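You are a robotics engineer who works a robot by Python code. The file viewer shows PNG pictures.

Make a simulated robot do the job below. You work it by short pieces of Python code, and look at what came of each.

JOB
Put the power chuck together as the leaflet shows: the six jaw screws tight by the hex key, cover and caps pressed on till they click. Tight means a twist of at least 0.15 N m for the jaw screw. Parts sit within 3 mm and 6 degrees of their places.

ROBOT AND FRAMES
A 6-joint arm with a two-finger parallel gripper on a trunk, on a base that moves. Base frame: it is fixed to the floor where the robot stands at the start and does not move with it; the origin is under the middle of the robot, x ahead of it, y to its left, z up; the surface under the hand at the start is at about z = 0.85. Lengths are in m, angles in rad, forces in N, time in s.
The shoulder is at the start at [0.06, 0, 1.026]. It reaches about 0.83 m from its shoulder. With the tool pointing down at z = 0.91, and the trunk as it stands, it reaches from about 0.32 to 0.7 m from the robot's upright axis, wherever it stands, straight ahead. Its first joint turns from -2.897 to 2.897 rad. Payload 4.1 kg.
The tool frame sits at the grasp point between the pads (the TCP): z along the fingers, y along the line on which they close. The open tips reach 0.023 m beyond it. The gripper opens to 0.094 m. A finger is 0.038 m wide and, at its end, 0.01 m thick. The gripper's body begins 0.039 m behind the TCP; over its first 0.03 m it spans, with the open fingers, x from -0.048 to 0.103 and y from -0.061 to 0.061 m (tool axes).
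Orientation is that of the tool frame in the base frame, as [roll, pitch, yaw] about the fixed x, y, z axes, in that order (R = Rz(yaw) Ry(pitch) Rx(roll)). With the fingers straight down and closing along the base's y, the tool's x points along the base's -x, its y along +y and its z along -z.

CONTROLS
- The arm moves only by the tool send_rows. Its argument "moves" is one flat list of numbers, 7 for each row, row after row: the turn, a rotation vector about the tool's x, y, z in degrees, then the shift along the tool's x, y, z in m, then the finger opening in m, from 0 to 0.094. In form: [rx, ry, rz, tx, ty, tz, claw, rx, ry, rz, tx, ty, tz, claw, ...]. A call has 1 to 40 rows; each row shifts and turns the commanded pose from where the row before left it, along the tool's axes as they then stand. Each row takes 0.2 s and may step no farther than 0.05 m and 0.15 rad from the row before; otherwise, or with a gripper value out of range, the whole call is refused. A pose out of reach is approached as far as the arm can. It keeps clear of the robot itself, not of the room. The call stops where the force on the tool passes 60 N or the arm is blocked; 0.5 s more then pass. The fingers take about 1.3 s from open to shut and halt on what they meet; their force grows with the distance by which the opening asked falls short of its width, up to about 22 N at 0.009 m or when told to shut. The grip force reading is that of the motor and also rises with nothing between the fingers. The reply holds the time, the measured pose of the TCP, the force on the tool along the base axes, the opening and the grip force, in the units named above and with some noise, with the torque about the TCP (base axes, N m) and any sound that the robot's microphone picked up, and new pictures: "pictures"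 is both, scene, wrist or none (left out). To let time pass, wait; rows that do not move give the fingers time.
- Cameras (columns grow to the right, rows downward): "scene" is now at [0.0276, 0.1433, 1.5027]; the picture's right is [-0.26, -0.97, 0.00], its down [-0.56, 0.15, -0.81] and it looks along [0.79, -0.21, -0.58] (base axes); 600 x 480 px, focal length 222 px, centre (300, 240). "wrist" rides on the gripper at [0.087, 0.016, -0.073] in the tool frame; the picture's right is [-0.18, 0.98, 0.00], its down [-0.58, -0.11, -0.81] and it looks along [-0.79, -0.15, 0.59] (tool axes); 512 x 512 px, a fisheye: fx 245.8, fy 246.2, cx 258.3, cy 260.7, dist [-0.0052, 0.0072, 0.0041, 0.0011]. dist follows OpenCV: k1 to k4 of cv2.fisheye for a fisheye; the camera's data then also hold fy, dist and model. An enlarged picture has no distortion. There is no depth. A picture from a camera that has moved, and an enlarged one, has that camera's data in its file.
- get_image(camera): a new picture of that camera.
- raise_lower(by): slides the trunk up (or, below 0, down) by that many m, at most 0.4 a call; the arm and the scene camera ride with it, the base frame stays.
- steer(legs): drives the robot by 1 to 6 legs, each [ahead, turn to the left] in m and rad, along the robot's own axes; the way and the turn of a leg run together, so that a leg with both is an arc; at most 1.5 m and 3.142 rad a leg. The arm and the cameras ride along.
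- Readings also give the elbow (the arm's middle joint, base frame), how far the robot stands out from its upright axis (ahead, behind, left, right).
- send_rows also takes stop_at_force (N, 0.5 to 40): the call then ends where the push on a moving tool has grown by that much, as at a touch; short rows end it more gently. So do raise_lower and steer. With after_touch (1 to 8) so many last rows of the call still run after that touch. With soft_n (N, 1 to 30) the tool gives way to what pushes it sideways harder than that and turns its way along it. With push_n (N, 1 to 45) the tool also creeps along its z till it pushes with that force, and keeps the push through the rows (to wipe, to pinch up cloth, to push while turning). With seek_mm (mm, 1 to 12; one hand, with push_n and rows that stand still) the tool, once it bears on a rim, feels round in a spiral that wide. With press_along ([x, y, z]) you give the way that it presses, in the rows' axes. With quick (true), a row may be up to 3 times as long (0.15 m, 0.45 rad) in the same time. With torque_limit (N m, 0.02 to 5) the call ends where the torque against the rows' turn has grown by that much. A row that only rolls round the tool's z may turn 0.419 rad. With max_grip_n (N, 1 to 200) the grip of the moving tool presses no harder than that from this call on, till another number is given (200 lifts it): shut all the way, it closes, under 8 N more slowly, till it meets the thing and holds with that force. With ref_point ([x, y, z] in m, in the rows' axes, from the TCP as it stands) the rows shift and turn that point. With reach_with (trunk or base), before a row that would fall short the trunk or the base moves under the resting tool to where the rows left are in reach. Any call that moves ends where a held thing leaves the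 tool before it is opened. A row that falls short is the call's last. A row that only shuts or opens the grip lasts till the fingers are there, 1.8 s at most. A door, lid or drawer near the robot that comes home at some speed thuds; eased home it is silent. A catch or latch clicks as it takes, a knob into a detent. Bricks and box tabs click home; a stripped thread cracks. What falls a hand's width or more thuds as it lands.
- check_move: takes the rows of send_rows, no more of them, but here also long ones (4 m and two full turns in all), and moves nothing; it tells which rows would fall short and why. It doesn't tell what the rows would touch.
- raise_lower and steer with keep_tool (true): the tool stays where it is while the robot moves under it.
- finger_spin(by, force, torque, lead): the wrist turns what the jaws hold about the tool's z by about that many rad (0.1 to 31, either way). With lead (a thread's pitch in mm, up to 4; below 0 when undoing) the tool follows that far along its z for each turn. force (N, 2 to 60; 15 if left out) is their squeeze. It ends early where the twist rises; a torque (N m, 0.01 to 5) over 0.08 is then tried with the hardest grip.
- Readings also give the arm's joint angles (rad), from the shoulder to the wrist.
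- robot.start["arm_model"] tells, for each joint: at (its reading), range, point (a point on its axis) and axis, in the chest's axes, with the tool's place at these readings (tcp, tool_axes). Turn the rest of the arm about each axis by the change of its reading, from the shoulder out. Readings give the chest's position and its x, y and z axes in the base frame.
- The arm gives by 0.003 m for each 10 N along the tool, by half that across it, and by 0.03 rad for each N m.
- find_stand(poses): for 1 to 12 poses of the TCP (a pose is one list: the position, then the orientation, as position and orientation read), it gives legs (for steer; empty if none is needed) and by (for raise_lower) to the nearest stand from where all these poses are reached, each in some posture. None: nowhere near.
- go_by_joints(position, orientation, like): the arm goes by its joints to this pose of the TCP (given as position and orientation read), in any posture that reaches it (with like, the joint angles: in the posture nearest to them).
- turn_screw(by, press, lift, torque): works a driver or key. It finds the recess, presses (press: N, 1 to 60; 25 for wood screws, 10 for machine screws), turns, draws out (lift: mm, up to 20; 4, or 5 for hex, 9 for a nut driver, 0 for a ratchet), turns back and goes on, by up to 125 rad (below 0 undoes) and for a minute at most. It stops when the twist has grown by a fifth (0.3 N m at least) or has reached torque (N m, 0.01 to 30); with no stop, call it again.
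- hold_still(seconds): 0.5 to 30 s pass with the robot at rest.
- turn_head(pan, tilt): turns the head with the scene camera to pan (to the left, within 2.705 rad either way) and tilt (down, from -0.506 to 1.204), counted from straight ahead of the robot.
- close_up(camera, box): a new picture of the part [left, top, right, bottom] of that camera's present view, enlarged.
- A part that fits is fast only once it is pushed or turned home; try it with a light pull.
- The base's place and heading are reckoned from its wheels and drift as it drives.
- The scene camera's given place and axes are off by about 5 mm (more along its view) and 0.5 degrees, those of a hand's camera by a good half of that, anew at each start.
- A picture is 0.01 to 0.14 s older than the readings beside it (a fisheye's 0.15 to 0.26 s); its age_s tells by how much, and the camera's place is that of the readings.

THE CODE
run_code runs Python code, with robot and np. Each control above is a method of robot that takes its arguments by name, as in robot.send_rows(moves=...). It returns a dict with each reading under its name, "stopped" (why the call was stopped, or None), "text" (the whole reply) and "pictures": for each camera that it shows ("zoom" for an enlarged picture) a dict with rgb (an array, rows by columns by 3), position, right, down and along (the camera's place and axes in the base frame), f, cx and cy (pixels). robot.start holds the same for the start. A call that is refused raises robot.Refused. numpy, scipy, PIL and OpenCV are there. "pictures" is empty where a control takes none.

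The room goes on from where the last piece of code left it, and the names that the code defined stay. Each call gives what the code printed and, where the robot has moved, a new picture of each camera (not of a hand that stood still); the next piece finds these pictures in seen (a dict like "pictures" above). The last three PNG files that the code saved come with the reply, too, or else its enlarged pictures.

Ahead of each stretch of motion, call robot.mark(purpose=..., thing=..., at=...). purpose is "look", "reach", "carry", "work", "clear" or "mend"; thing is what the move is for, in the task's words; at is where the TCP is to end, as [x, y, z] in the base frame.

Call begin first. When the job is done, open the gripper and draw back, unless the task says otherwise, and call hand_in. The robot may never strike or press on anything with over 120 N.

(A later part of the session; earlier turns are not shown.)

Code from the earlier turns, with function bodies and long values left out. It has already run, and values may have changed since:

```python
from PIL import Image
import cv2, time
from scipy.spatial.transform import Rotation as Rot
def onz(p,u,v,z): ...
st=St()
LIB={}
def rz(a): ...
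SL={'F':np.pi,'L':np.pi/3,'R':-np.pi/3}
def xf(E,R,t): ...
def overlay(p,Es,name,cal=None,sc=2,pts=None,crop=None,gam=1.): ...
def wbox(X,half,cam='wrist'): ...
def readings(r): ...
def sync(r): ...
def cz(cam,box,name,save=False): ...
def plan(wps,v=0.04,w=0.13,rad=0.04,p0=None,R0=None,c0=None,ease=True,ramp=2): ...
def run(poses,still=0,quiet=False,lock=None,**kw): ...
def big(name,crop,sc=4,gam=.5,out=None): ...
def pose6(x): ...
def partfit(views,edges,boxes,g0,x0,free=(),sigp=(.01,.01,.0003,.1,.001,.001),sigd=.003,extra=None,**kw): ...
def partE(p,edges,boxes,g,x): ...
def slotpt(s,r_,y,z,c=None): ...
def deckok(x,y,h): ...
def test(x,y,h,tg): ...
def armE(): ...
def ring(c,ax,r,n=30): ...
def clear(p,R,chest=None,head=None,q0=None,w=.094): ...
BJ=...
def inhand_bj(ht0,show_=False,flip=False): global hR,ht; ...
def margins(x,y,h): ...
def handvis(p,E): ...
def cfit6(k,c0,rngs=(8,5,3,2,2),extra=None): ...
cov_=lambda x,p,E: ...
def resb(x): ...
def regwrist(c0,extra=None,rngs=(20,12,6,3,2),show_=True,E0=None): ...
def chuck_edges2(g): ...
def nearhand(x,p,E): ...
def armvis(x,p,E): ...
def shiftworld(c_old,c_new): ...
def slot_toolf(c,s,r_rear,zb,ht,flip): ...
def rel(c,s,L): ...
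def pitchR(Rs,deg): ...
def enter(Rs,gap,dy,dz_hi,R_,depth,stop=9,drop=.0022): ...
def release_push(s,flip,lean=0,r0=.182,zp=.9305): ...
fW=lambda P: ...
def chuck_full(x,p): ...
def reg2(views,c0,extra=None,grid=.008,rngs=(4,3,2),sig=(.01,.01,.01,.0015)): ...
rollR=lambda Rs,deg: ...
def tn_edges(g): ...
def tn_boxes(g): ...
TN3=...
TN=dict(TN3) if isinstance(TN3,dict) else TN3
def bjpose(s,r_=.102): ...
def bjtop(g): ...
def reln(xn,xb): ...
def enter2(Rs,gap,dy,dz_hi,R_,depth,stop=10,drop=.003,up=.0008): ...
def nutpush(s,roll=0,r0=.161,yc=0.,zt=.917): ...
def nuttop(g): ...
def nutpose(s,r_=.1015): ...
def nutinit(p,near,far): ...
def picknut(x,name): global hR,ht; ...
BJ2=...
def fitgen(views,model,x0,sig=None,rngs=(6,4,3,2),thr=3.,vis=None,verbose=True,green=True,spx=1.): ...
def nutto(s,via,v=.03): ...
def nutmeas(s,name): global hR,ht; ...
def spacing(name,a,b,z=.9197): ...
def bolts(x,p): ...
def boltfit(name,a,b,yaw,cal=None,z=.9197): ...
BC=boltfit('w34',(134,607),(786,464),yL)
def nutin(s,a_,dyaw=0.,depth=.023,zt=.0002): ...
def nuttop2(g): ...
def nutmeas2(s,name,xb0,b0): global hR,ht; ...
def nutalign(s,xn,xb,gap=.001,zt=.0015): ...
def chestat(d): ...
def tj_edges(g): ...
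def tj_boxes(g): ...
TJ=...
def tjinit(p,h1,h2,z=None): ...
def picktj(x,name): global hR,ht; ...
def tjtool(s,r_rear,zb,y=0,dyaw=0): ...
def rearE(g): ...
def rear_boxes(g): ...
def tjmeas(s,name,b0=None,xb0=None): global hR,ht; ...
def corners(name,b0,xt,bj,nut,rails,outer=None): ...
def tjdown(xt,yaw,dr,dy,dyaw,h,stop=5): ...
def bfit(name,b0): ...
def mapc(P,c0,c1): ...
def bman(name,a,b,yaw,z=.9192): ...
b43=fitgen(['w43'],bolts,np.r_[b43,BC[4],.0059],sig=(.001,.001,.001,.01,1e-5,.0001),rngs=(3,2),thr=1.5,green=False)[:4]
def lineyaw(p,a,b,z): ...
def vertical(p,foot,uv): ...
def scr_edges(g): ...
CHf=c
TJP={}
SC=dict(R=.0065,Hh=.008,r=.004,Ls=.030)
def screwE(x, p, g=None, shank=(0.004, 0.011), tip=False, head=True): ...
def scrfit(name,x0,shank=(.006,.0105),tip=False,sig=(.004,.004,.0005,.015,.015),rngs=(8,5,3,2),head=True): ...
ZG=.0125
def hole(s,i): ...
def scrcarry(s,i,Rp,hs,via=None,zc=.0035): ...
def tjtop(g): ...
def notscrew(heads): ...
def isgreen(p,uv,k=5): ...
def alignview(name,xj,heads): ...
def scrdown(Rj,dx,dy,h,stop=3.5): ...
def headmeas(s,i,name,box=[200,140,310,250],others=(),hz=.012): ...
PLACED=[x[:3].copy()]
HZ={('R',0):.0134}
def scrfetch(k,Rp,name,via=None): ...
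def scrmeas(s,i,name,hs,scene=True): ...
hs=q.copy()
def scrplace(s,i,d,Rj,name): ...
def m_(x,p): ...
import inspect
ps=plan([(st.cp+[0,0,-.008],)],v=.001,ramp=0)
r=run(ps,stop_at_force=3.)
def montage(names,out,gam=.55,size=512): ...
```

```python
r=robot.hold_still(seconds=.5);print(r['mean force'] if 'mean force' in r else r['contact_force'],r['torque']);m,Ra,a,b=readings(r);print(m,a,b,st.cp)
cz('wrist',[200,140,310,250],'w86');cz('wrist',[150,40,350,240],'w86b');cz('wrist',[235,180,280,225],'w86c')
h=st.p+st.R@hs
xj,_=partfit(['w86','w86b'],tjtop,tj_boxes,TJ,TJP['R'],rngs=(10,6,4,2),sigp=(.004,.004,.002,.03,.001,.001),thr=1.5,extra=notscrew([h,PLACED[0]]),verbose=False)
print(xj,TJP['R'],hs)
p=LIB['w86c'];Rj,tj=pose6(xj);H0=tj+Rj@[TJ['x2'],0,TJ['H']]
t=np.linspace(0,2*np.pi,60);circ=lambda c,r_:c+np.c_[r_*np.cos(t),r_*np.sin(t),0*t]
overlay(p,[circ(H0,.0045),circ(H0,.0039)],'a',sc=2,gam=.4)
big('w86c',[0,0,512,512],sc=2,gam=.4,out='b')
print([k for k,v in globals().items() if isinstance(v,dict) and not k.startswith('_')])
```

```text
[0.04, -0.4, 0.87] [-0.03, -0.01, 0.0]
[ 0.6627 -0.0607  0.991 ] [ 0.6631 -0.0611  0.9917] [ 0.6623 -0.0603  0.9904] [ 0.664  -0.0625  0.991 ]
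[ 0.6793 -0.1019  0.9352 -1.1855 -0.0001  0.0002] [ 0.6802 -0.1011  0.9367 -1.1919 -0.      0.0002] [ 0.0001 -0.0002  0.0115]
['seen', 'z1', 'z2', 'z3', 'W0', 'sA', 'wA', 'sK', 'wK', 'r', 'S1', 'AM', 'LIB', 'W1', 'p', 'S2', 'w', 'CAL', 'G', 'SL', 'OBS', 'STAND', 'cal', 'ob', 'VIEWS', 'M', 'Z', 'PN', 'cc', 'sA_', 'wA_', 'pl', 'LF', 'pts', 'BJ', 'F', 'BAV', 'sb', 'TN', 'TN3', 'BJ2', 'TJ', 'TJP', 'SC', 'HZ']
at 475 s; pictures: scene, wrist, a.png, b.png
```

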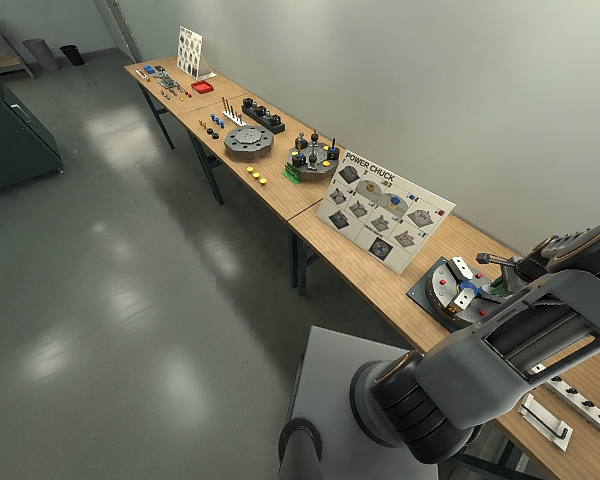

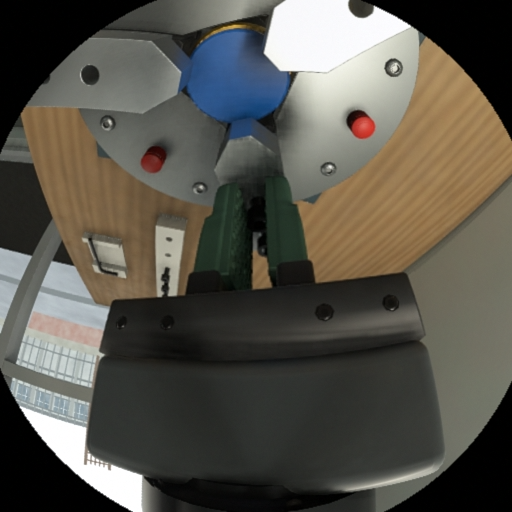

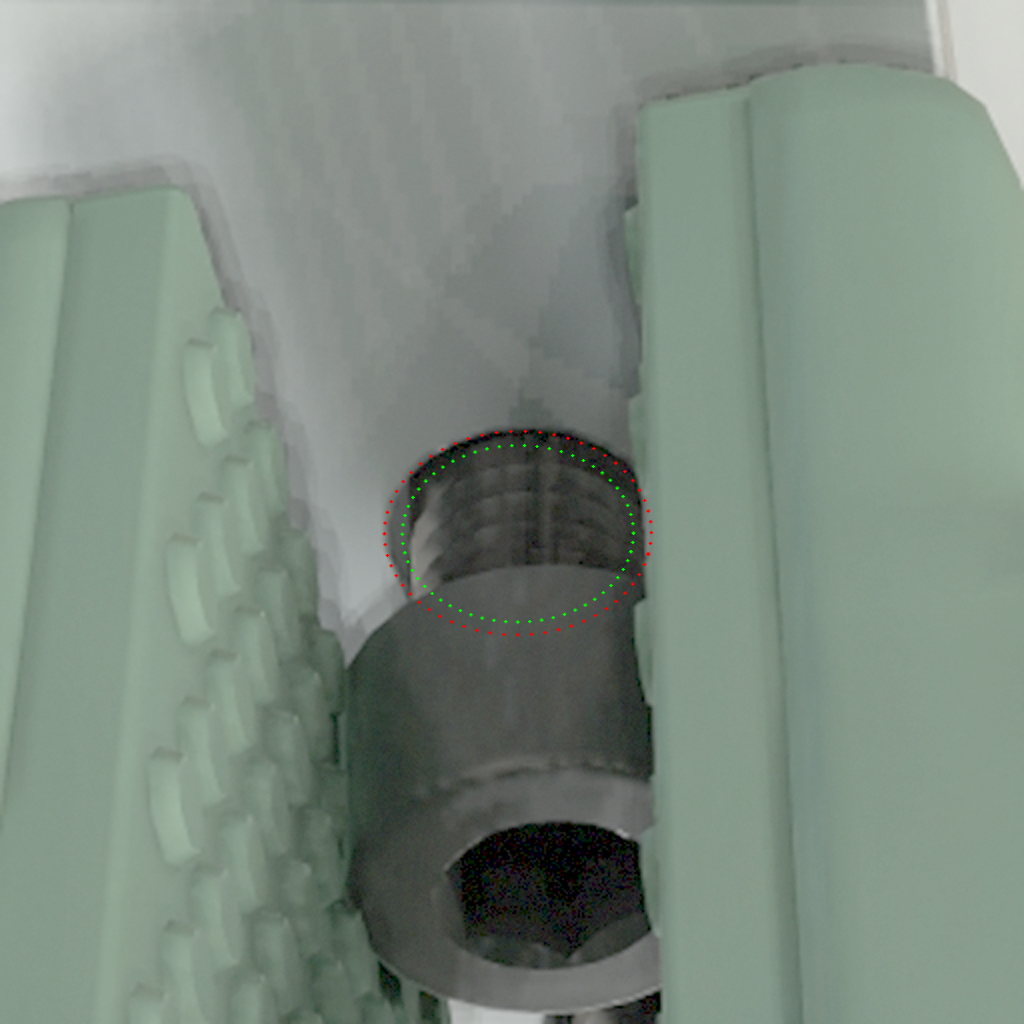

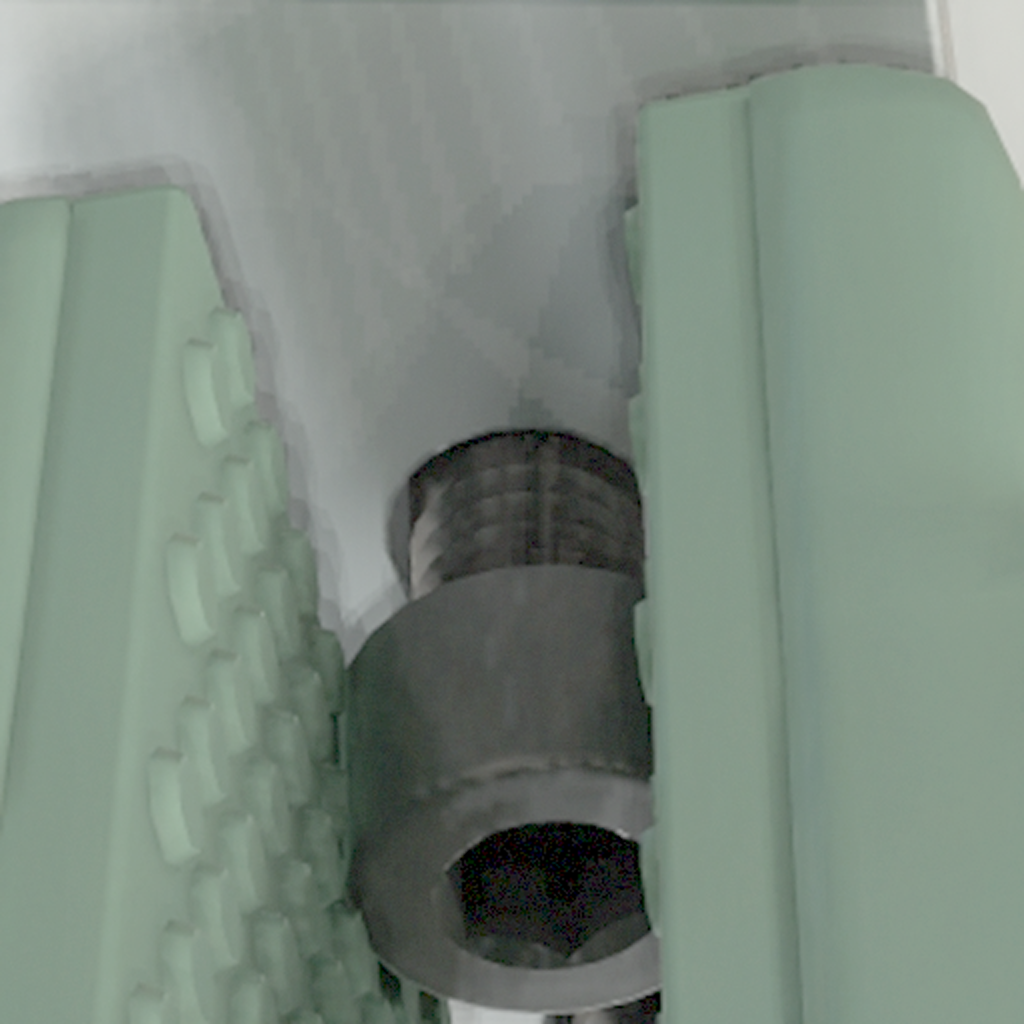

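```python
sync(r);Rc0=st.cR.copy();pc0=st.cp.copy()
def wobble(p0,R0,piv,amp,turns=1,n=12,ph0=0.,shift=np.zeros(3),sgn=1):
    ps=[];N=int(turns*n)
    seq=[(amp*.5,ph0-sgn*.8),(amp,ph0)]+[(amp,ph0+sgn*2*np.pi*(k+1)/n) for k in range(N)]
    e=seq[-1][1];seq+=[(amp*.66,e+sgn*.9),(amp*.33,e+sgn*2.),(0,0)]
    for a_,ph in seq:
        Q=Rot.from_rotvec(np.radians(a_)*np.array([np.cos(ph),np.sin(ph),0])).as_matrix()
        p=piv+Q@(p0-piv)+shift;p[2]=p0[2];ps.append((p,Q@R0,0.))
    return ps
piv=np.r_[(pc0+Rc0@hs)[:2],.9567]
ps=wobble(pc0,Rc0,piv,2.5,shift=Rj@np.array([.0005,0,0])-Rc0[:,1]*.0002)
robot.mark(purpose='work',thing='jaw screw',at=list(pc0+[0,0,-.003]))
r=run(ps,still=2,push_n=2.5,press_along=list(Rc0.T@[0,0,-1.]))
print(st.m,pc0)
cz('wrist',[200,140,310,250],'w87');big('w87',[100,150,412,512],sc=3,gam=.4,out='a')
```

```text
t 479.5 p [ 0.6629 -0.0621  0.9912] yaw 111.51 z-axis [ 0.0177 -0.0306 -0.9994] F [0.4, 0.5, 3.2] T [0.03, -0.01, -0.04] w 0.0116 gf 22.2  
   > mean force: [-0.22, -0.25, 2.01]
   cam-cmd [ 0.3 -0.9  0.2] tcp-cmd [ 0.1 -0.9  0.1] deg [ 0.02 -0.26  0.04] q [0.733, 0.651, 0.0, 1.7, -0.037, 0.766, 0.963] chest z 1.1521
[ 0.6629 -0.0621  0.9912] [ 0.6627 -0.0607  0.991 ]
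at 480 s; pictures: scene, wrist, a.png
```

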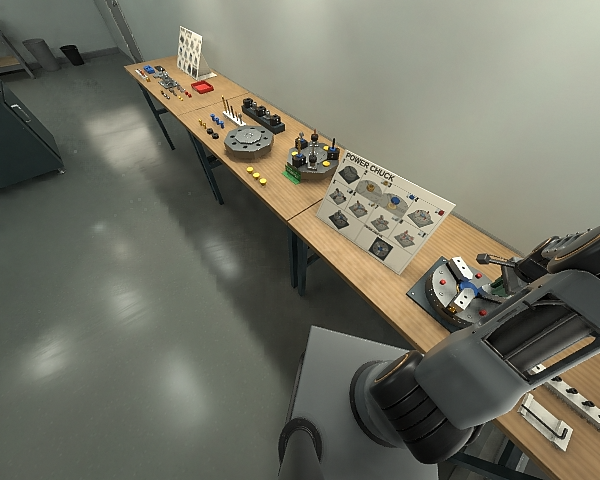

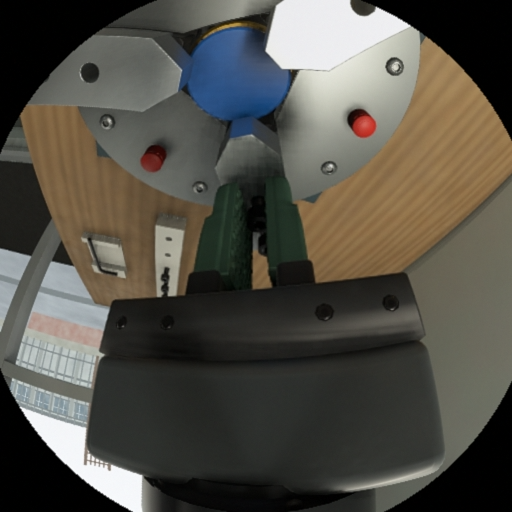

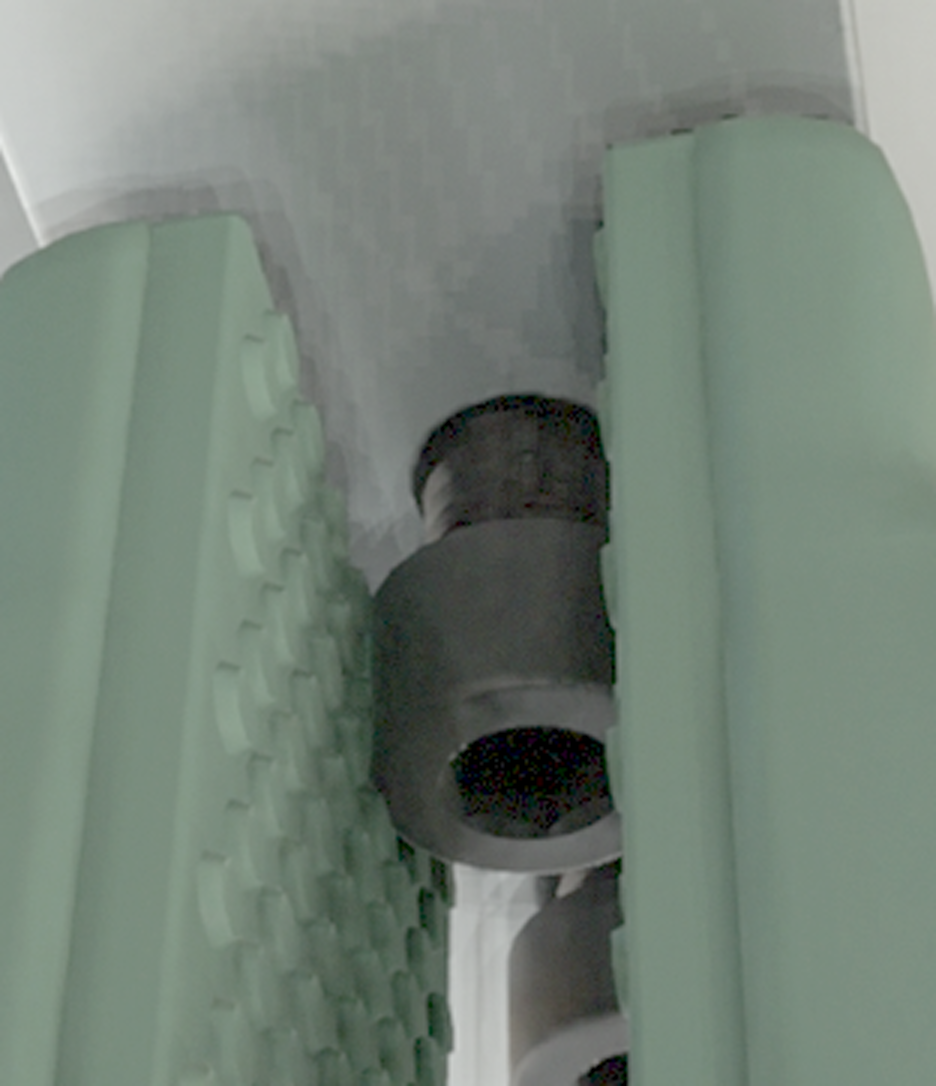

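```python
print(TN,TN3,BJ,BJ2,HZ)
ks=list(LIB.keys());i0=ks.index('w44key') if 'w44key' in ks else 0
for k in ks[i0:ks.index('w74')]:
    p=LIB[k];print(k,p['cam'][0],np.round(p['position'],3),round(p['f']),end=' | ')
```

```text
{'L': np.float64(0.05516896738308214), 'a': np.float64(0.00569892673662576), 'b': np.float64(0.008750485175689875), 'h1': np.float64(0.008494141974414423), 'H': np.float64(0.022817504590289694), 'x1': np.float64(-0.014465460266194637), 'x2': np.float64(-0.04062253895207747), 'rh': np.float64(0.004208196340960647)} {'L': np.float64(0.05516896738308214), 'a': np.float64(0.00569892673662576), 'b': np.float64(0.008750485175689875), 'h1': np.float64(0.008494141974414423), 'H': np.float64(0.022817504590289694), 'x1': np.float64(-0.014465460266194637), 'x2': np.float64(-0.04062253895207747), 'rh': np.float64(0.004208196340960647)} {'L': np.float64(0.07280596778917238), 'a': np.float64(0.013864876288633825), 'b': np.float64(0.018966243621736562), 'h1': np.float64(0.010553119700955519), 'H': np.float64(0.039353699585205223), 's': np.float64(0.0064656983992264815), 'Ls': np.float64(0.056047314201750985), 'sb': np.float64(0.009411851433712206), 'z1': np.float64(0.021656624358268678), 'z2': np.float64(0.030132177490984794), 'ch': 0.002} {'L': np.float64(0.07280596778917238), 'a': np.float64(0.013715827707387766), 'b': np.float64(0.018966243621736562), 'h1': np.float64(0.010553119700955519), 'H': np.float64(0.04025257803762166), 's': np.float64(0.006600306948767963), 'Ls': np.float64(0.05545842141672362), 'sb': np.float64(0.009411851433712206), 'z1': np.float64(0.021656624358268678), 'z2': np.float64(0.030132177490984794), 'ch': 0.002} {('R', 0): 0.0134}
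w44key w [ 0.259 -0.251  1.074] 532 | w44rack w [ 0.259 -0.251  1.074] 224 | s15rack s [-0.094  0.123  1.603] 1333 | s15tj s [-0.094  0.123  1.603] 2665 | w45 w [0.437 0.134 0.995] 333 | w46 w [0.434 0.135 0.955] 420 | w47b w [0.478 0.03  1.015] 119 | w48 w [0.478 0.03  1.015] 707 | s16 s [-0.094  0.123  1.603] 3332 | w49 w [0.473 0.039 0.955] 420 | w50 w [ 0.584 -0.013  1.024] 420 | w50z w [ 0.584 -0.013  1.024] 1082 | w50b w [ 0.584 -0.013  1.024] 119 | w51z w [ 0.585 -0.016  1.022] 1082 | w52 w [ 0.606 -0.017  1.013] 320 | w52b w [ 0.606 -0.017  1.013] 119 | w53 w [0.544 0.447 0.994] 333 | above2 w [0.544 0.447 0.994] 645 | w54 w [0.544 0.447 0.948] 474 | w55 w [0.494 0.035 1.042] 441 | w55z w [0.494 0.035 1.042] 867 | w56 w [0.495 0.033 1.032] 441 | w56z w [0.495 0.033 1.032] 867 | s17 s [-0.094  0.123  1.603] 3554 | w57z w [0.494 0.033 1.033] 867 | w58 w [0.494 0.033 1.035] 441 | w58z w [0.494 0.033 1.035] 867 | w59 w [ 0.469 -0.377  1.038] 161 | W59 w [ 0.469 -0.377  1.038] 246 | s18 s [-0.094  0.123  1.603] 1269 | w59scr w [ 0.469 -0.377  1.038] 300 | s18rack s [-0.094  0.123  1.603] 1333 | w60 w [ 0.854 -0.181  1.037] 359 | s19 s [0.301 0.33  1.603] 646 | w61 w [ 0.872 -0.199  0.948] 474 | w62 w [ 0.681 -0.156  1.044] 441 | w62z w [ 0.681 -0.156  1.044] 867 | w63 w [ 0.681 -0.154  1.039] 441 | w63z w [ 0.681 -0.154  1.039] 867 | s20 s [0.301 0.33  1.603] 3332 | w64 w [ 0.682 -0.155  1.035] 441 | w64z w [ 0.682 -0.155  1.035] 867 | w65 w [ 0.68  -0.154  1.034] 441 | w65z w [ 0.68  -0.154  1.034] 867 | w66 w [0.859 0.411 0.995] 333 | s21 s [0.301 0.33  1.603] 711 | w67 w [0.864 0.406 0.948] 474 | w68 w [0.745 0.103 1.044] 441 | w68z w [0.745 0.103 1.044] 867 | w69 w [0.824 0.374 1.016] 575 | w70 w [0.844 0.339 0.948] 474 | w71 w [0.749 0.102 1.039] 441 | w71z w [0.749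 0.102 1.039] 867 | w72 w [0.748 0.102 1.034] 441 | w72z w [0.748 0.102 1.034] 867 | w73 w [0.747 0.102 1.036] 441 | w73z w [0.747 0.102 1.036] 867 |
at 480 s; pictures: none, as the robot has not moved
```

```python
montage(['w62','w62z','w65z'],'a',size=640)
montage(['w61','w52','w55'],'b',size=640)
ks=list(LIB.keys())
for k in ks[ks.index('w44key')-45:ks.index('w44key')]:
    p=LIB[k];print(k,p['cam'][0],np.round(p['position'],3),round(p['f']),end=' | ')
```

```text
rB w [0.798 0.16  1.008] 702 | rC w [ 0.68  -0.154  1.034] 119 | w26 w [ 0.462 -0.097  1.073] 473 | w26tn w [ 0.462 -0.097  1.073] 317 | w26rack w [ 0.462 -0.097  1.073] 640 | s10tn s [-0.01   0.168  1.603] 3046 | s10tj s [-0.01   0.168  1.603] 2882 | s11 s [0.295 0.327 1.603] 969 | s12 s [0.295 0.327 1.603] 666 | w27 w [0.77  0.066 1.074] 1003 | above s [0.295 0.327 1.603] 2962 | final s [0.295 0.327 1.603] 3554 | W28 w [0.928 0.244 1.016] 246 | w28tj w [0.928 0.244 1.016] 239 | S13 s [0.295 0.328 1.603] 222 | W29 w [0.782 0.139 1.003] 246 | w29 w [0.941 0.347 0.994] 333 | w30 w [0.94  0.354 0.955] 420 | s14 s [0.295 0.327 1.603] 888 | w31 w [0.664 0.045 1.026] 320 | w32 w [0.66  0.043 1.026] 320 | w32z w [0.66  0.043 1.026] 1082 | w33z w [0.659 0.041 1.024] 1082 | w34 w [0.648 0.027 1.024] 320 | w35 w [0.659 0.013 1.015] 320 | w36 w [ 0.8   -0.215  0.995] 333 | w36tj w [ 0.8   -0.215  0.995] 260 | w36rack w [ 0.8   -0.215  0.995] 363 | w37 w [ 0.804 -0.213  0.955] 420 | w38 w [ 0.676 -0.068  1.023] 320 | w38b w [ 0.676 -0.068  1.023] 119 | w39 w [ 0.674 -0.061  1.021] 320 | w39z w [ 0.675 -0.062  1.022] 1082 | w39b w [ 0.675 -0.062  1.022] 166 | w40z w [ 0.673 -0.06   1.022] 1082 | w40 w [ 0.673 -0.06   1.022] 420 | w40b w [ 0.673 -0.06   1.022] 166 | w41 w [ 0.675 -0.067  1.024] 420 | w41z w [ 0.675 -0.067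  1.024] 1082 | w41b w [ 0.675 -0.067  1.024] 119 | w42z w [ 0.674 -0.064  1.026] 1082 | w43 w [ 0.663 -0.037  1.012] 320 | S15 s [-0.094  0.123  1.603] 222 | s15 s [-0.094  0.123  1.603] 1066 | s15tn s [-0.094  0.123  1.603] 2423 |
at 480 s; pictures: a.png, b.png
```

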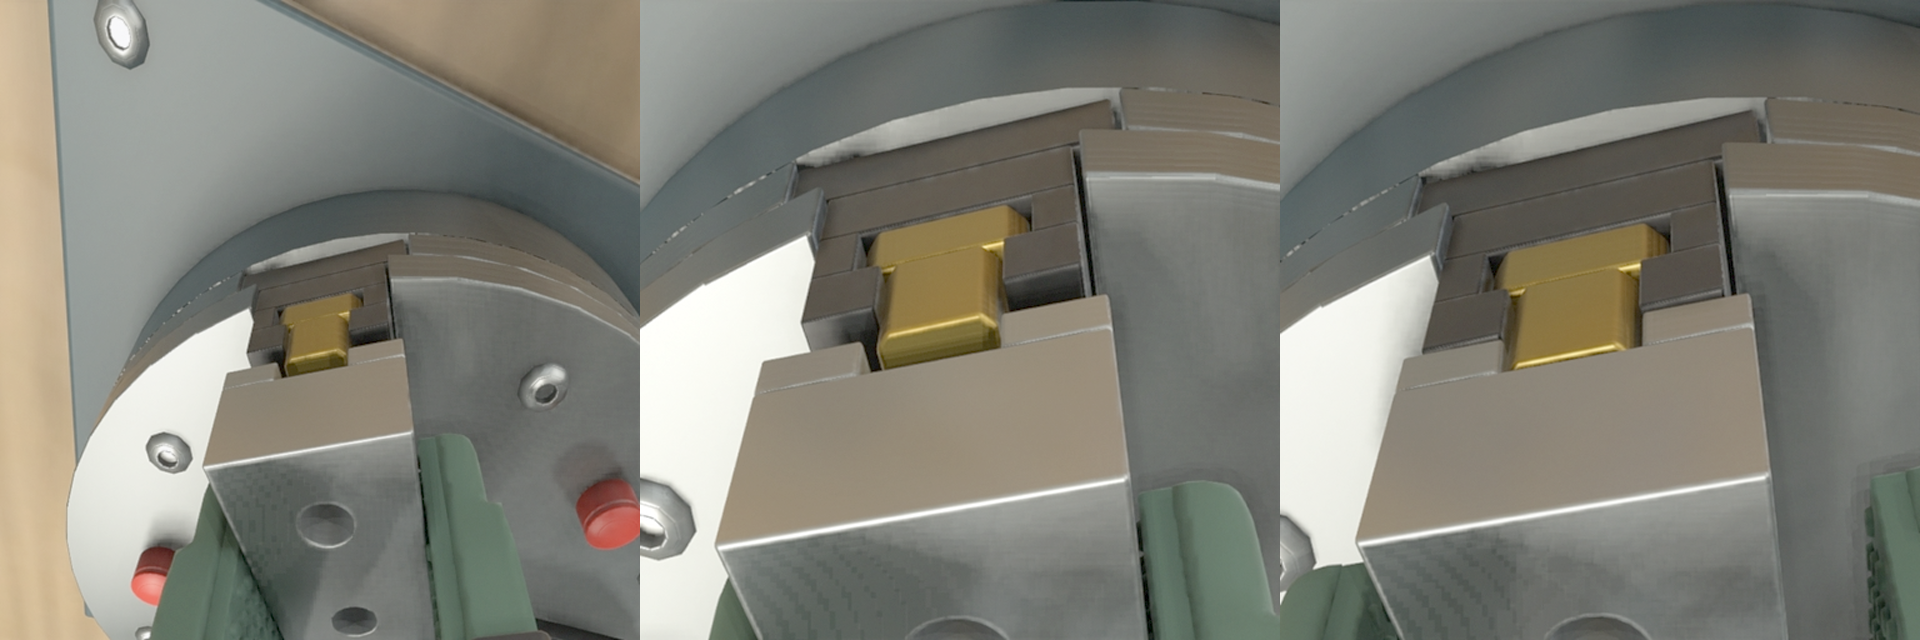

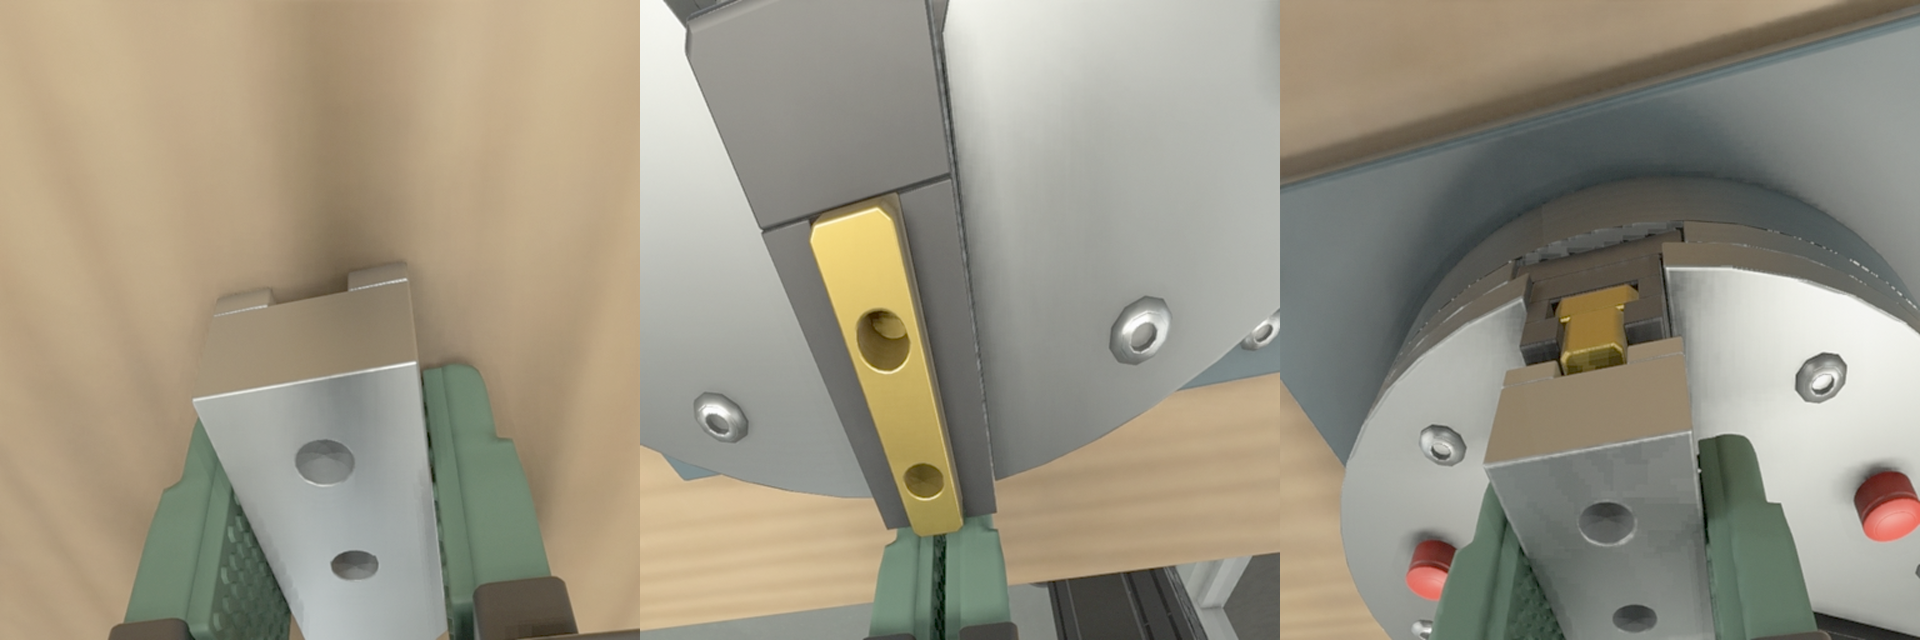

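```python
cz('wrist',[150,60,370,280],'w87b')
montage(['w43','w87b'],'a',size=900,gam=.7)
```

```text
at 480 s; pictures: a.png
```

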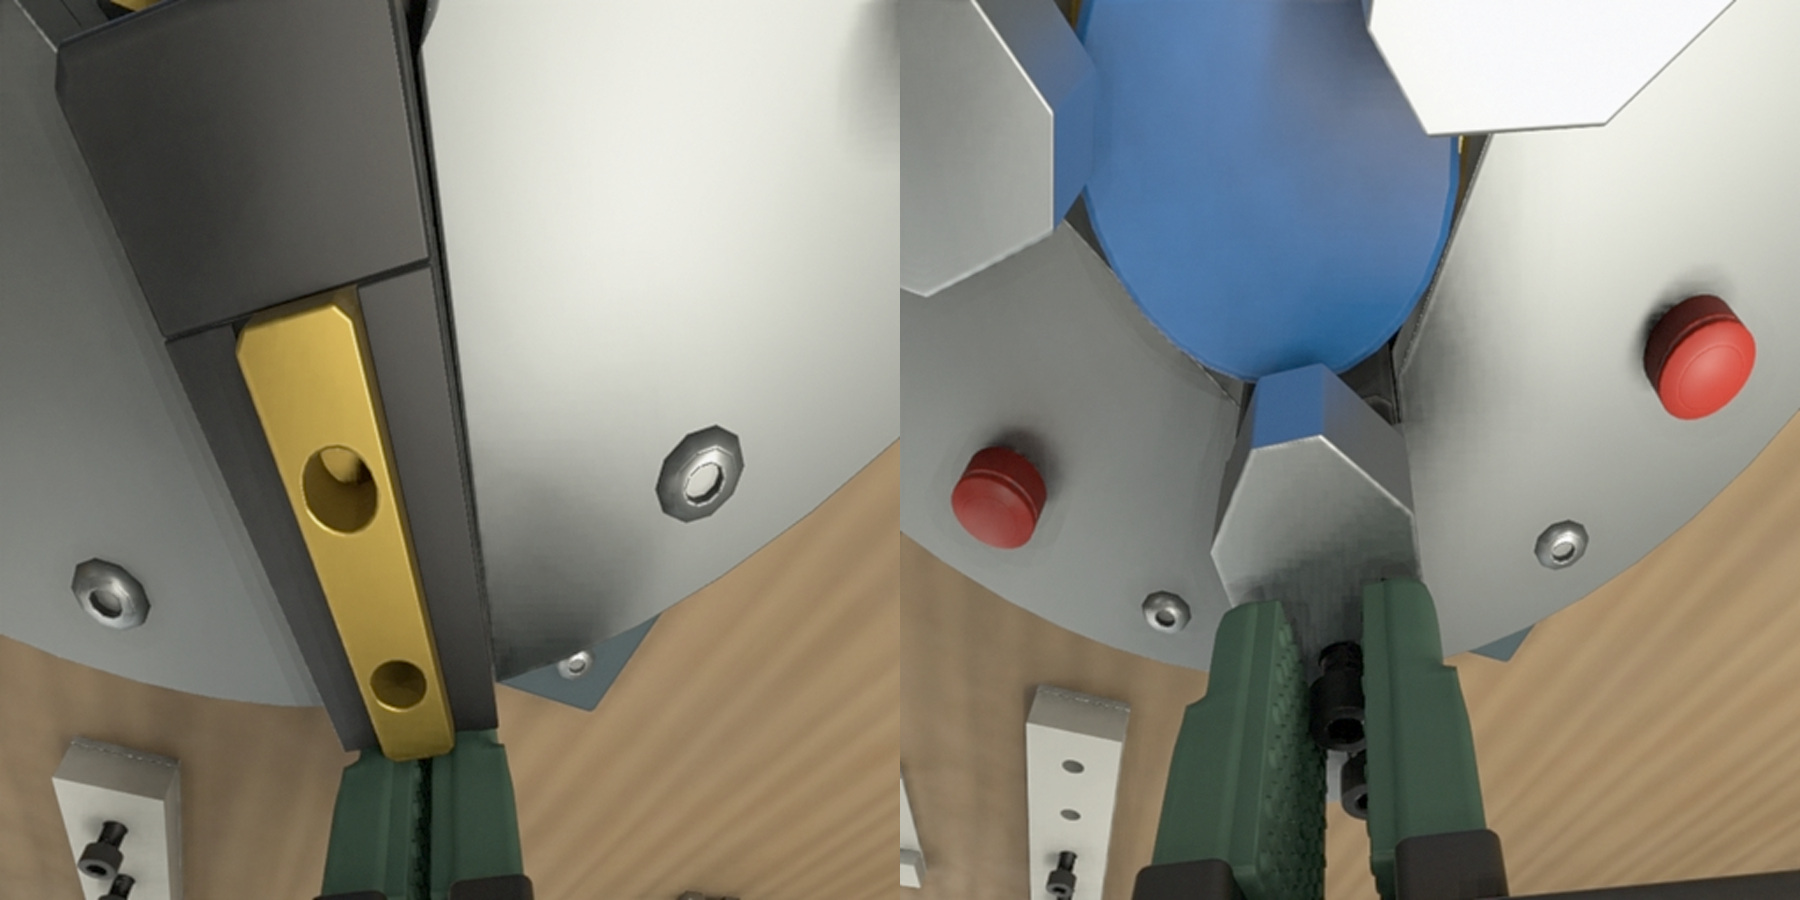

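```python
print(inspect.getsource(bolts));print(BC)
def man(name,a,b,sc,yaw):
    return bman(name,(a[0]*2/sc,a[1]*2/sc),(b[0]*2/sc,b[1]*2/sc),yaw)
yw=CHf[2]+SL['R']
b43=bfit('w43',man('w43',(110,594),(700,473),900/512,yw))
b87=bfit('w87b',man('w87b',(266,612),(661,544),900/512,yw))
print(b43,b87)
```

```text
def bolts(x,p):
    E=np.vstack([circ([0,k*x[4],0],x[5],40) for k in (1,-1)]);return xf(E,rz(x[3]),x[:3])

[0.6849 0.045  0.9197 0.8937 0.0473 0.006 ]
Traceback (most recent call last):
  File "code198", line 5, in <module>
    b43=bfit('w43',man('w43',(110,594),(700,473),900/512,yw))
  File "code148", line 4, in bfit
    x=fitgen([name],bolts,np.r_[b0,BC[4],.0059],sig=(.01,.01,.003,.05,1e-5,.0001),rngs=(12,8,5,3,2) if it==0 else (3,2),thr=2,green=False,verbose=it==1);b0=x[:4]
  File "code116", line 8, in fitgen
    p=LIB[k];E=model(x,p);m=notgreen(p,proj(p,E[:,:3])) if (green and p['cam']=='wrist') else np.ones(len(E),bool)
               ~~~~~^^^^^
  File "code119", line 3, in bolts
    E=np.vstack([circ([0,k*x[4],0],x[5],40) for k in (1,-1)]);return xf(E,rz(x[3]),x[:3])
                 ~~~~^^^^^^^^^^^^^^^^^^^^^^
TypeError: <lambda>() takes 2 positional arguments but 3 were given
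at 480 s; pictures: none, as the robot has not moved
```

```python
import linecache,re
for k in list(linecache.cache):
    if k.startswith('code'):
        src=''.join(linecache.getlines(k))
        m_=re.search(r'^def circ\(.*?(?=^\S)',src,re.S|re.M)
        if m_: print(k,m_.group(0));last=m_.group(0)
exec(last)
b43=bfit('w43',man('w43',(110,594),(700,473),900/512,yw))
b87=bfit('w87b',man('w87b',(266,612),(661,544),900/512,yw))
print(b43,b87)
```

```text
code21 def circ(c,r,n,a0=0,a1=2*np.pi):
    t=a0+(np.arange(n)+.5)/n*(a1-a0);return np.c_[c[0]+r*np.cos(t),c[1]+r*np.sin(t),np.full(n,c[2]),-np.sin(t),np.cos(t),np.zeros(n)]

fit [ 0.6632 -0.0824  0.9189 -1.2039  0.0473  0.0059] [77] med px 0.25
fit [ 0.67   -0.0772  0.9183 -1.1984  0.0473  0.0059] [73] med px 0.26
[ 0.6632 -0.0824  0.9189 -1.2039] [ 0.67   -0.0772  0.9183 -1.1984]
at 480 s; pictures: none, as the robot has not moved
```

```python
def inb(P,b): return (np.array(P)-b[:3])@rz(b[3])
# nut in w43
x0=np.r_[b43[:3]+rz(b43[3])@[.1031-.0745,0,0],b43[3],0,0];x0[2]=b43[2]+.0208-TN['H']
print('bolt r',np.linalg.norm(b87[:2]-CHf[:2]))
p=LIB['w43'];Hn=onz(p,339*512/900,489*512/900,b43[2]+.0208);x0[:2]=(Hn-rz(b43[3])@[TN['x2'],0,0])[:2]
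nb=lambda g:[]
xn=fitgen(['w43'],lambda x,p:xf(nuttop(TN),*pose6(x)),x0,sig=(.004,.004,.003,.03,.001,.001),rngs=(10,6,4,2),thr=2)
Rn,tn=pose6(xn);print('nut yaw',np.degrees(xn[3]-b43[3]),[np.round(inb(tn+Rn@[TN[k],0,TN['H']],b43)*1e3,2) for k in ('x1','x2')])
overlay(p,[xf(nuttop(TN),*pose6(xn)),bolts(np.r_[b43,BC[4],.0059],p)],'a',sc=2)
h=st.p+st.R@hs
xj,_=partfit(['w87b','w87'],tjtop,tj_boxes,TJ,xj,rngs=(10,6,4,2),sigp=(.004,.004,.002,.03,.001,.001),thr=1.5,extra=notscrew([h,PLACED[0]]),verbose=True)
Rj,tj=pose6(xj);print('jaw yaw',np.degrees(xj[3]-b87[3]),[np.round(inb(tj+Rj@[TJ[k],0,TJ['H']],b87)*1e3,2) for k in ('x1','x2')])
p=LIB['w87b'];overlay(p,[partE(p,tjtop,tj_boxes,TJ,xj),bolts(np.r_[b87,BC[4],.0059],p)],'b',sc=2)
for nm,nb_ in (('w76','w76b'),('w78','w78b'),('w80','w80b'),('w81','w81b'),('w83','w83b'),('w86','w86b')):
    b=bfit(nb_,b87);x,_=partfit([nm,nb_],tjtop,tj_boxes,TJ,xj,rngs=(10,6,4,2),sigp=(.004,.004,.002,.03,.001,.001),thr=1.5,extra=notscrew([h,PLACED[0]]),verbose=False)
    R_,t_=pose6(x);print(nm,'jaw yaw %.2f'%np.degrees(x[3]-b[3]),[np.round(inb(t_+R_@[TJ[k],0,TJ['H']],b)*1e3,2) for k in ('x1','x2')])
```

```text
bolt r 0.07454406606050745
fit [ 0.6731 -0.1062  0.9178 -1.1897 -0.0001  0.0001] [101] med px 0.48
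nut yaw 0.8148071661512991 [array([11.32,  0.51, 21.76]), array([-14.83,   0.14,  21.77])]
fit [ 0.6783 -0.101   0.935  -1.1882 -0.0003  0.0002] [37, 28] med px 0.3
jaw yaw 0.585849232669025 [array([10.43, -1.11, 44.61]), array([-15.62,  -1.37,  44.61])]
fit [ 0.6701 -0.0774  0.9179 -1.1957  0.0473  0.0059] [80] med px 0.22
w76 jaw yaw -0.21 [array([11.13,  0.29, 46.2 ]), array([-14.92,   0.39,  46.21])]
fit [ 0.6699 -0.0764  0.9177 -1.197   0.0473  0.0059] [80] med px 0.23
w78 jaw yaw 0.12 [array([11.26,  0.5 , 45.75]), array([-14.79,   0.44,  45.76])]
fit [ 0.6704 -0.0771  0.9181 -1.1964  0.0473  0.0059] [75] med px 0.21
w80 jaw yaw 0.14 [array([11.19,  0.08, 44.78]), array([-14.86,   0.02,  44.78])]
fit [ 0.67   -0.0769  0.9182 -1.1968  0.0473  0.006 ] [68] med px 0.21
w81 jaw yaw 0.08 [array([11.16, -0.18, 44.2 ]), array([-14.89,  -0.22,  44.21])]
fit [ 0.6697 -0.0773  0.9181 -1.1959  0.0473  0.0059] [73] med px 0.24
w83 jaw yaw -0.40 [array([11.65, -0.34, 44.59]), array([-14.4 ,  -0.16,  44.6 ])]
fit [ 0.6707 -0.0786  0.9179 -1.197   0.0473  0.006 ] [73] med px 0.28
w86 jaw yaw 0.41 [array([10.38, -1.04, 44.54]), array([-15.67,  -1.23,  44.54])]
at 480 s; pictures: a.png, b.png
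```

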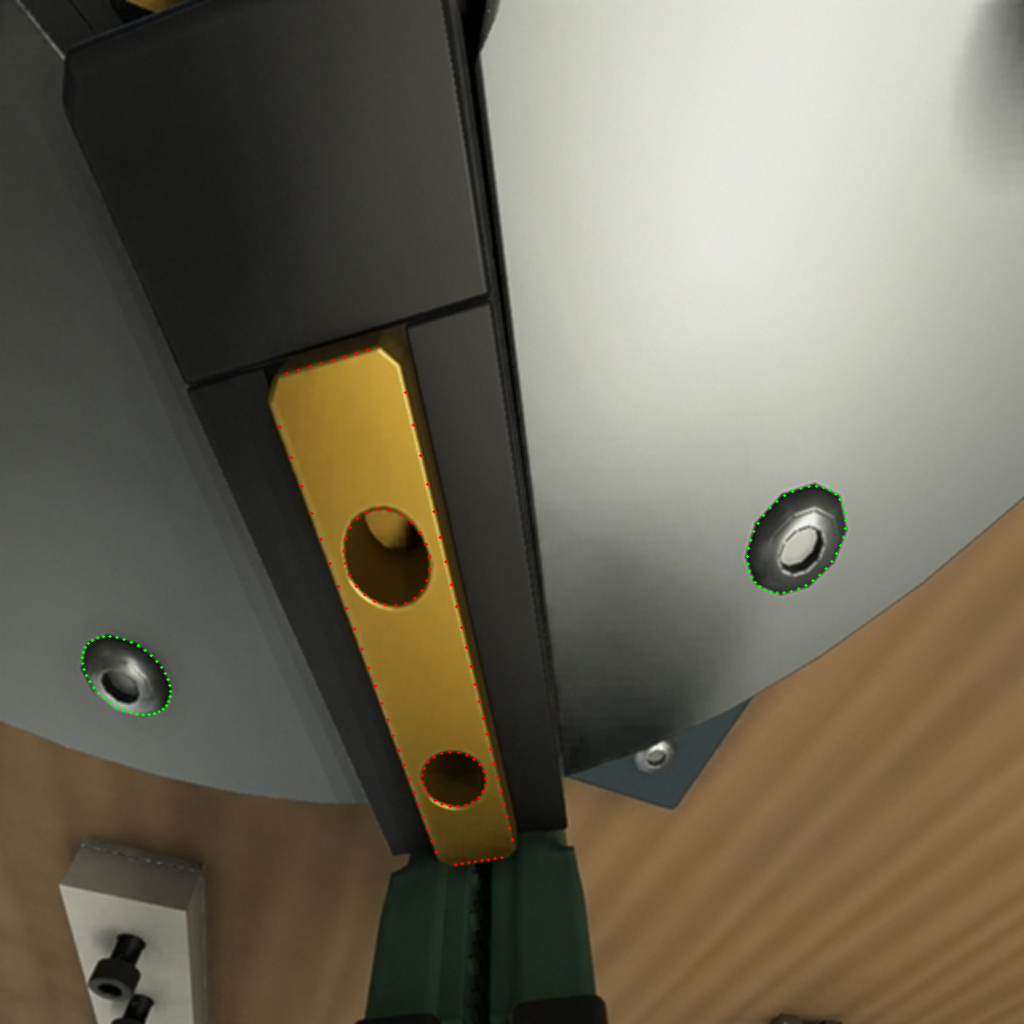

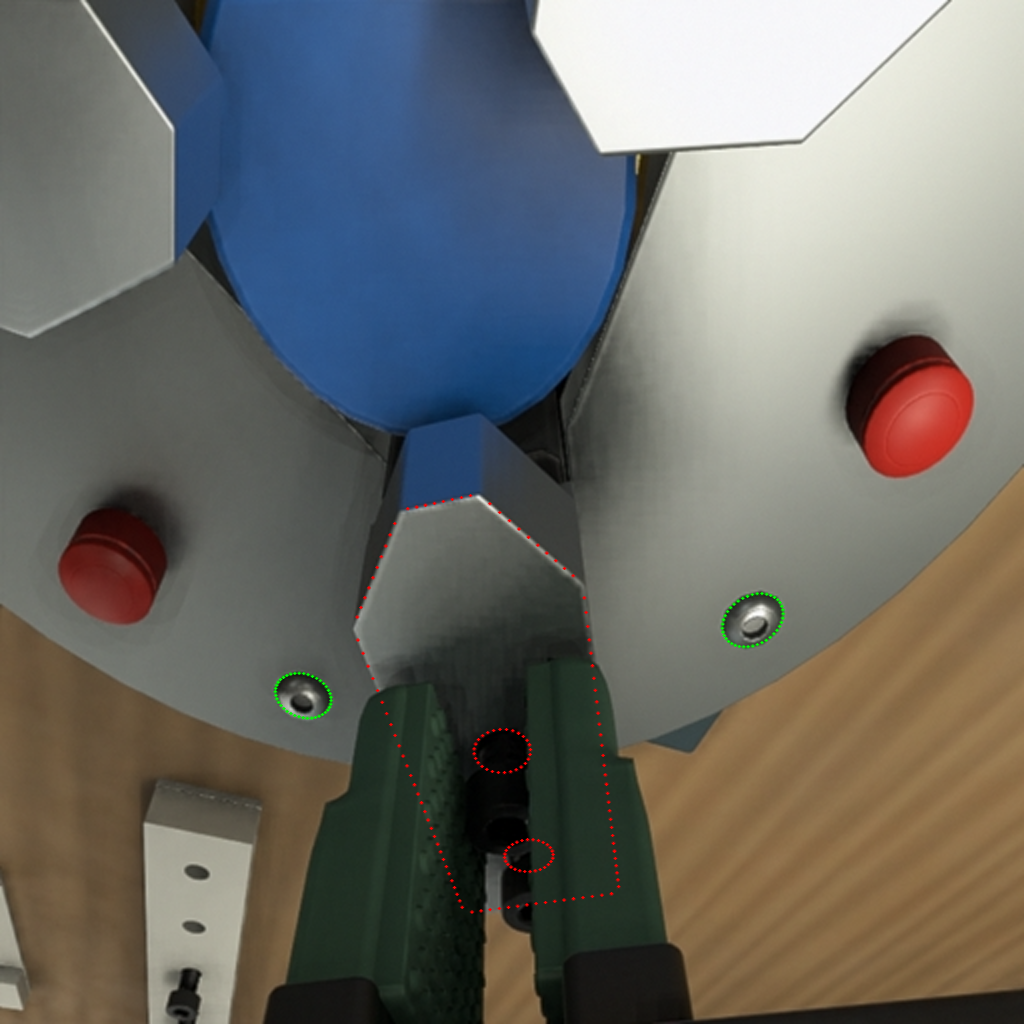

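```python
def jawb(nm,b0,x0,heads,box=[200,140,310,250],boxb=[150,40,350,240]):
    cz('wrist',box,nm);cz('wrist',boxb,nm+'b');b=bfit(nm+'b',b0)
    x,_=partfit([nm,nm+'b'],tjtop,tj_boxes,TJ,x0,rngs=(10,6,4,2),sigp=(.004,.004,.002,.03,.001,.001),thr=1.5,extra=notscrew(heads),verbose=False)
    R_,t_=pose6(x);print(nm,'jaw yaw %.2f'%np.degrees(x[3]-b[3]),[np.round(inb(t_+R_@[TJ[k],0,TJ['H']],b)*1e3,2) for k in ('x1','x2')]);return b,x
Rb=rz(b87[3]);p0=st.cp.copy()
ps=[(p0+Rb@np.array([.0011,.0019,0])*(k+1)/6,st.cR,0.) for k in range(6)]
robot.mark(purpose='work',thing='jaw screw',at=list(ps[-1][0]))
r=run(ps,still=3,push_n=1.5,press_along=list(st.cR.T@[0,0,-1.]));print(st.m)
b,x=jawb('w88',b87,xj,[st.p+st.R@hs,PLACED[0]]);big('w88',[100,150,412,512],sc=3,gam=.4,out='a')
```

```text
t 481.5 p [ 0.6652 -0.0623  0.9909] yaw 111.56 z-axis [ 0.0149 -0.0313 -0.9994] F [0.4, 0.2, 2.0] T [0.03, 0.01, 0.02] w 0.0116 gf 22.4  
   > mean force: [-0.69, 0.36, 0.96]
   cam-cmd [ 0.1 -0.1 -0.8] tcp-cmd [0.2 0.4 0.3] deg [-0.02 -0.1   0.08] q [0.731, 0.656, 0.0, 1.691, -0.037, 0.771, 0.963] chest z 1.1521
[ 0.6652 -0.0623  0.9909]
fit [ 0.6703 -0.0773  0.9181 -1.1962  0.0473  0.006 ] [73] med px 0.27
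w88 jaw yaw 0.66 [array([10.77, -0.08, 45.4 ]), array([-15.28,  -0.38,  45.41])]
at 482 s; pictures: scene, wrist, a.png
```

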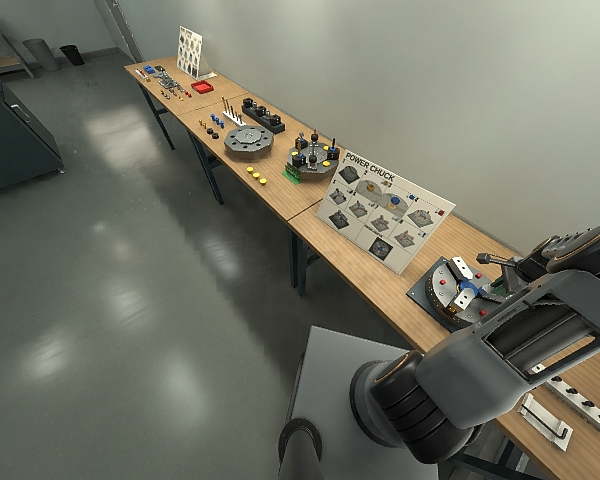

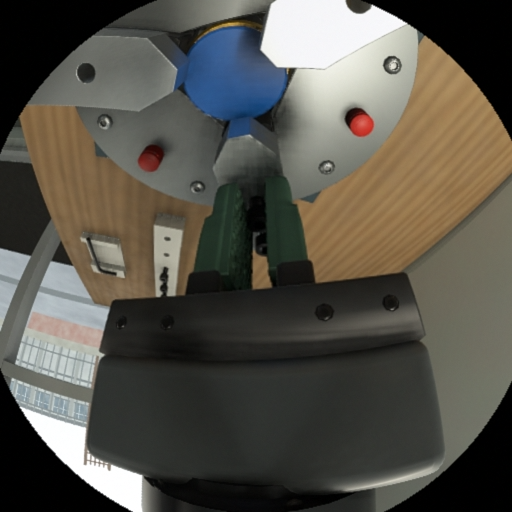

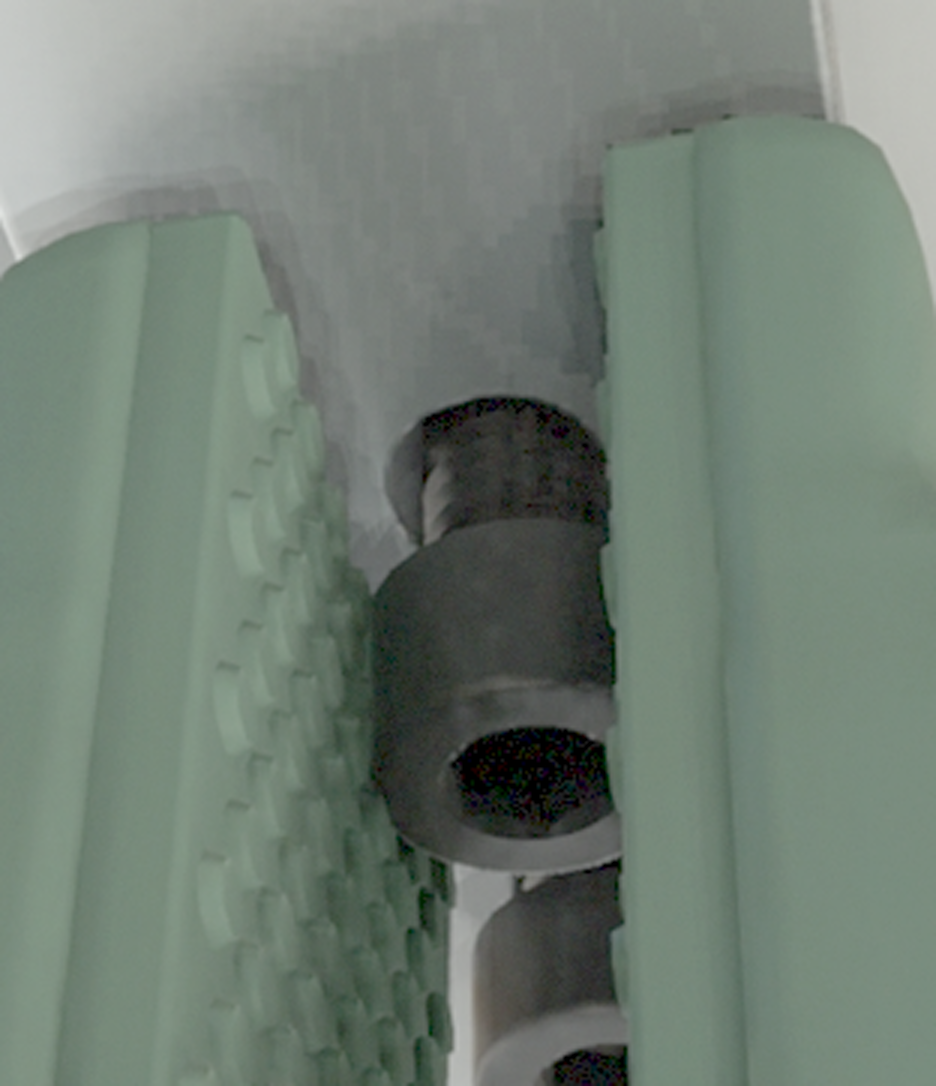

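```python
ks=sorted([k for k in linecache.cache if re.fullmatch(r'code\d+',k)],key=lambda k:int(k[4:]))
p=cz('wrist',[235,180,280,225],'w88c')
Rj,tj=pose6(x);H0=tj+Rj@[TJ['x2'],0,TJ['H']]
E=[circ(H0,.0045,80)]
big('w88c',[0,0,512,512],sc=2,gam=.35,out='a')
big('w80',[130,60,430,512],sc=3,gam=.4,out='b')
big('w79',[100,100,430,512],sc=3,gam=.4,out='c')
```

```text
at 482 s; pictures: a.png, b.png, c.png
```

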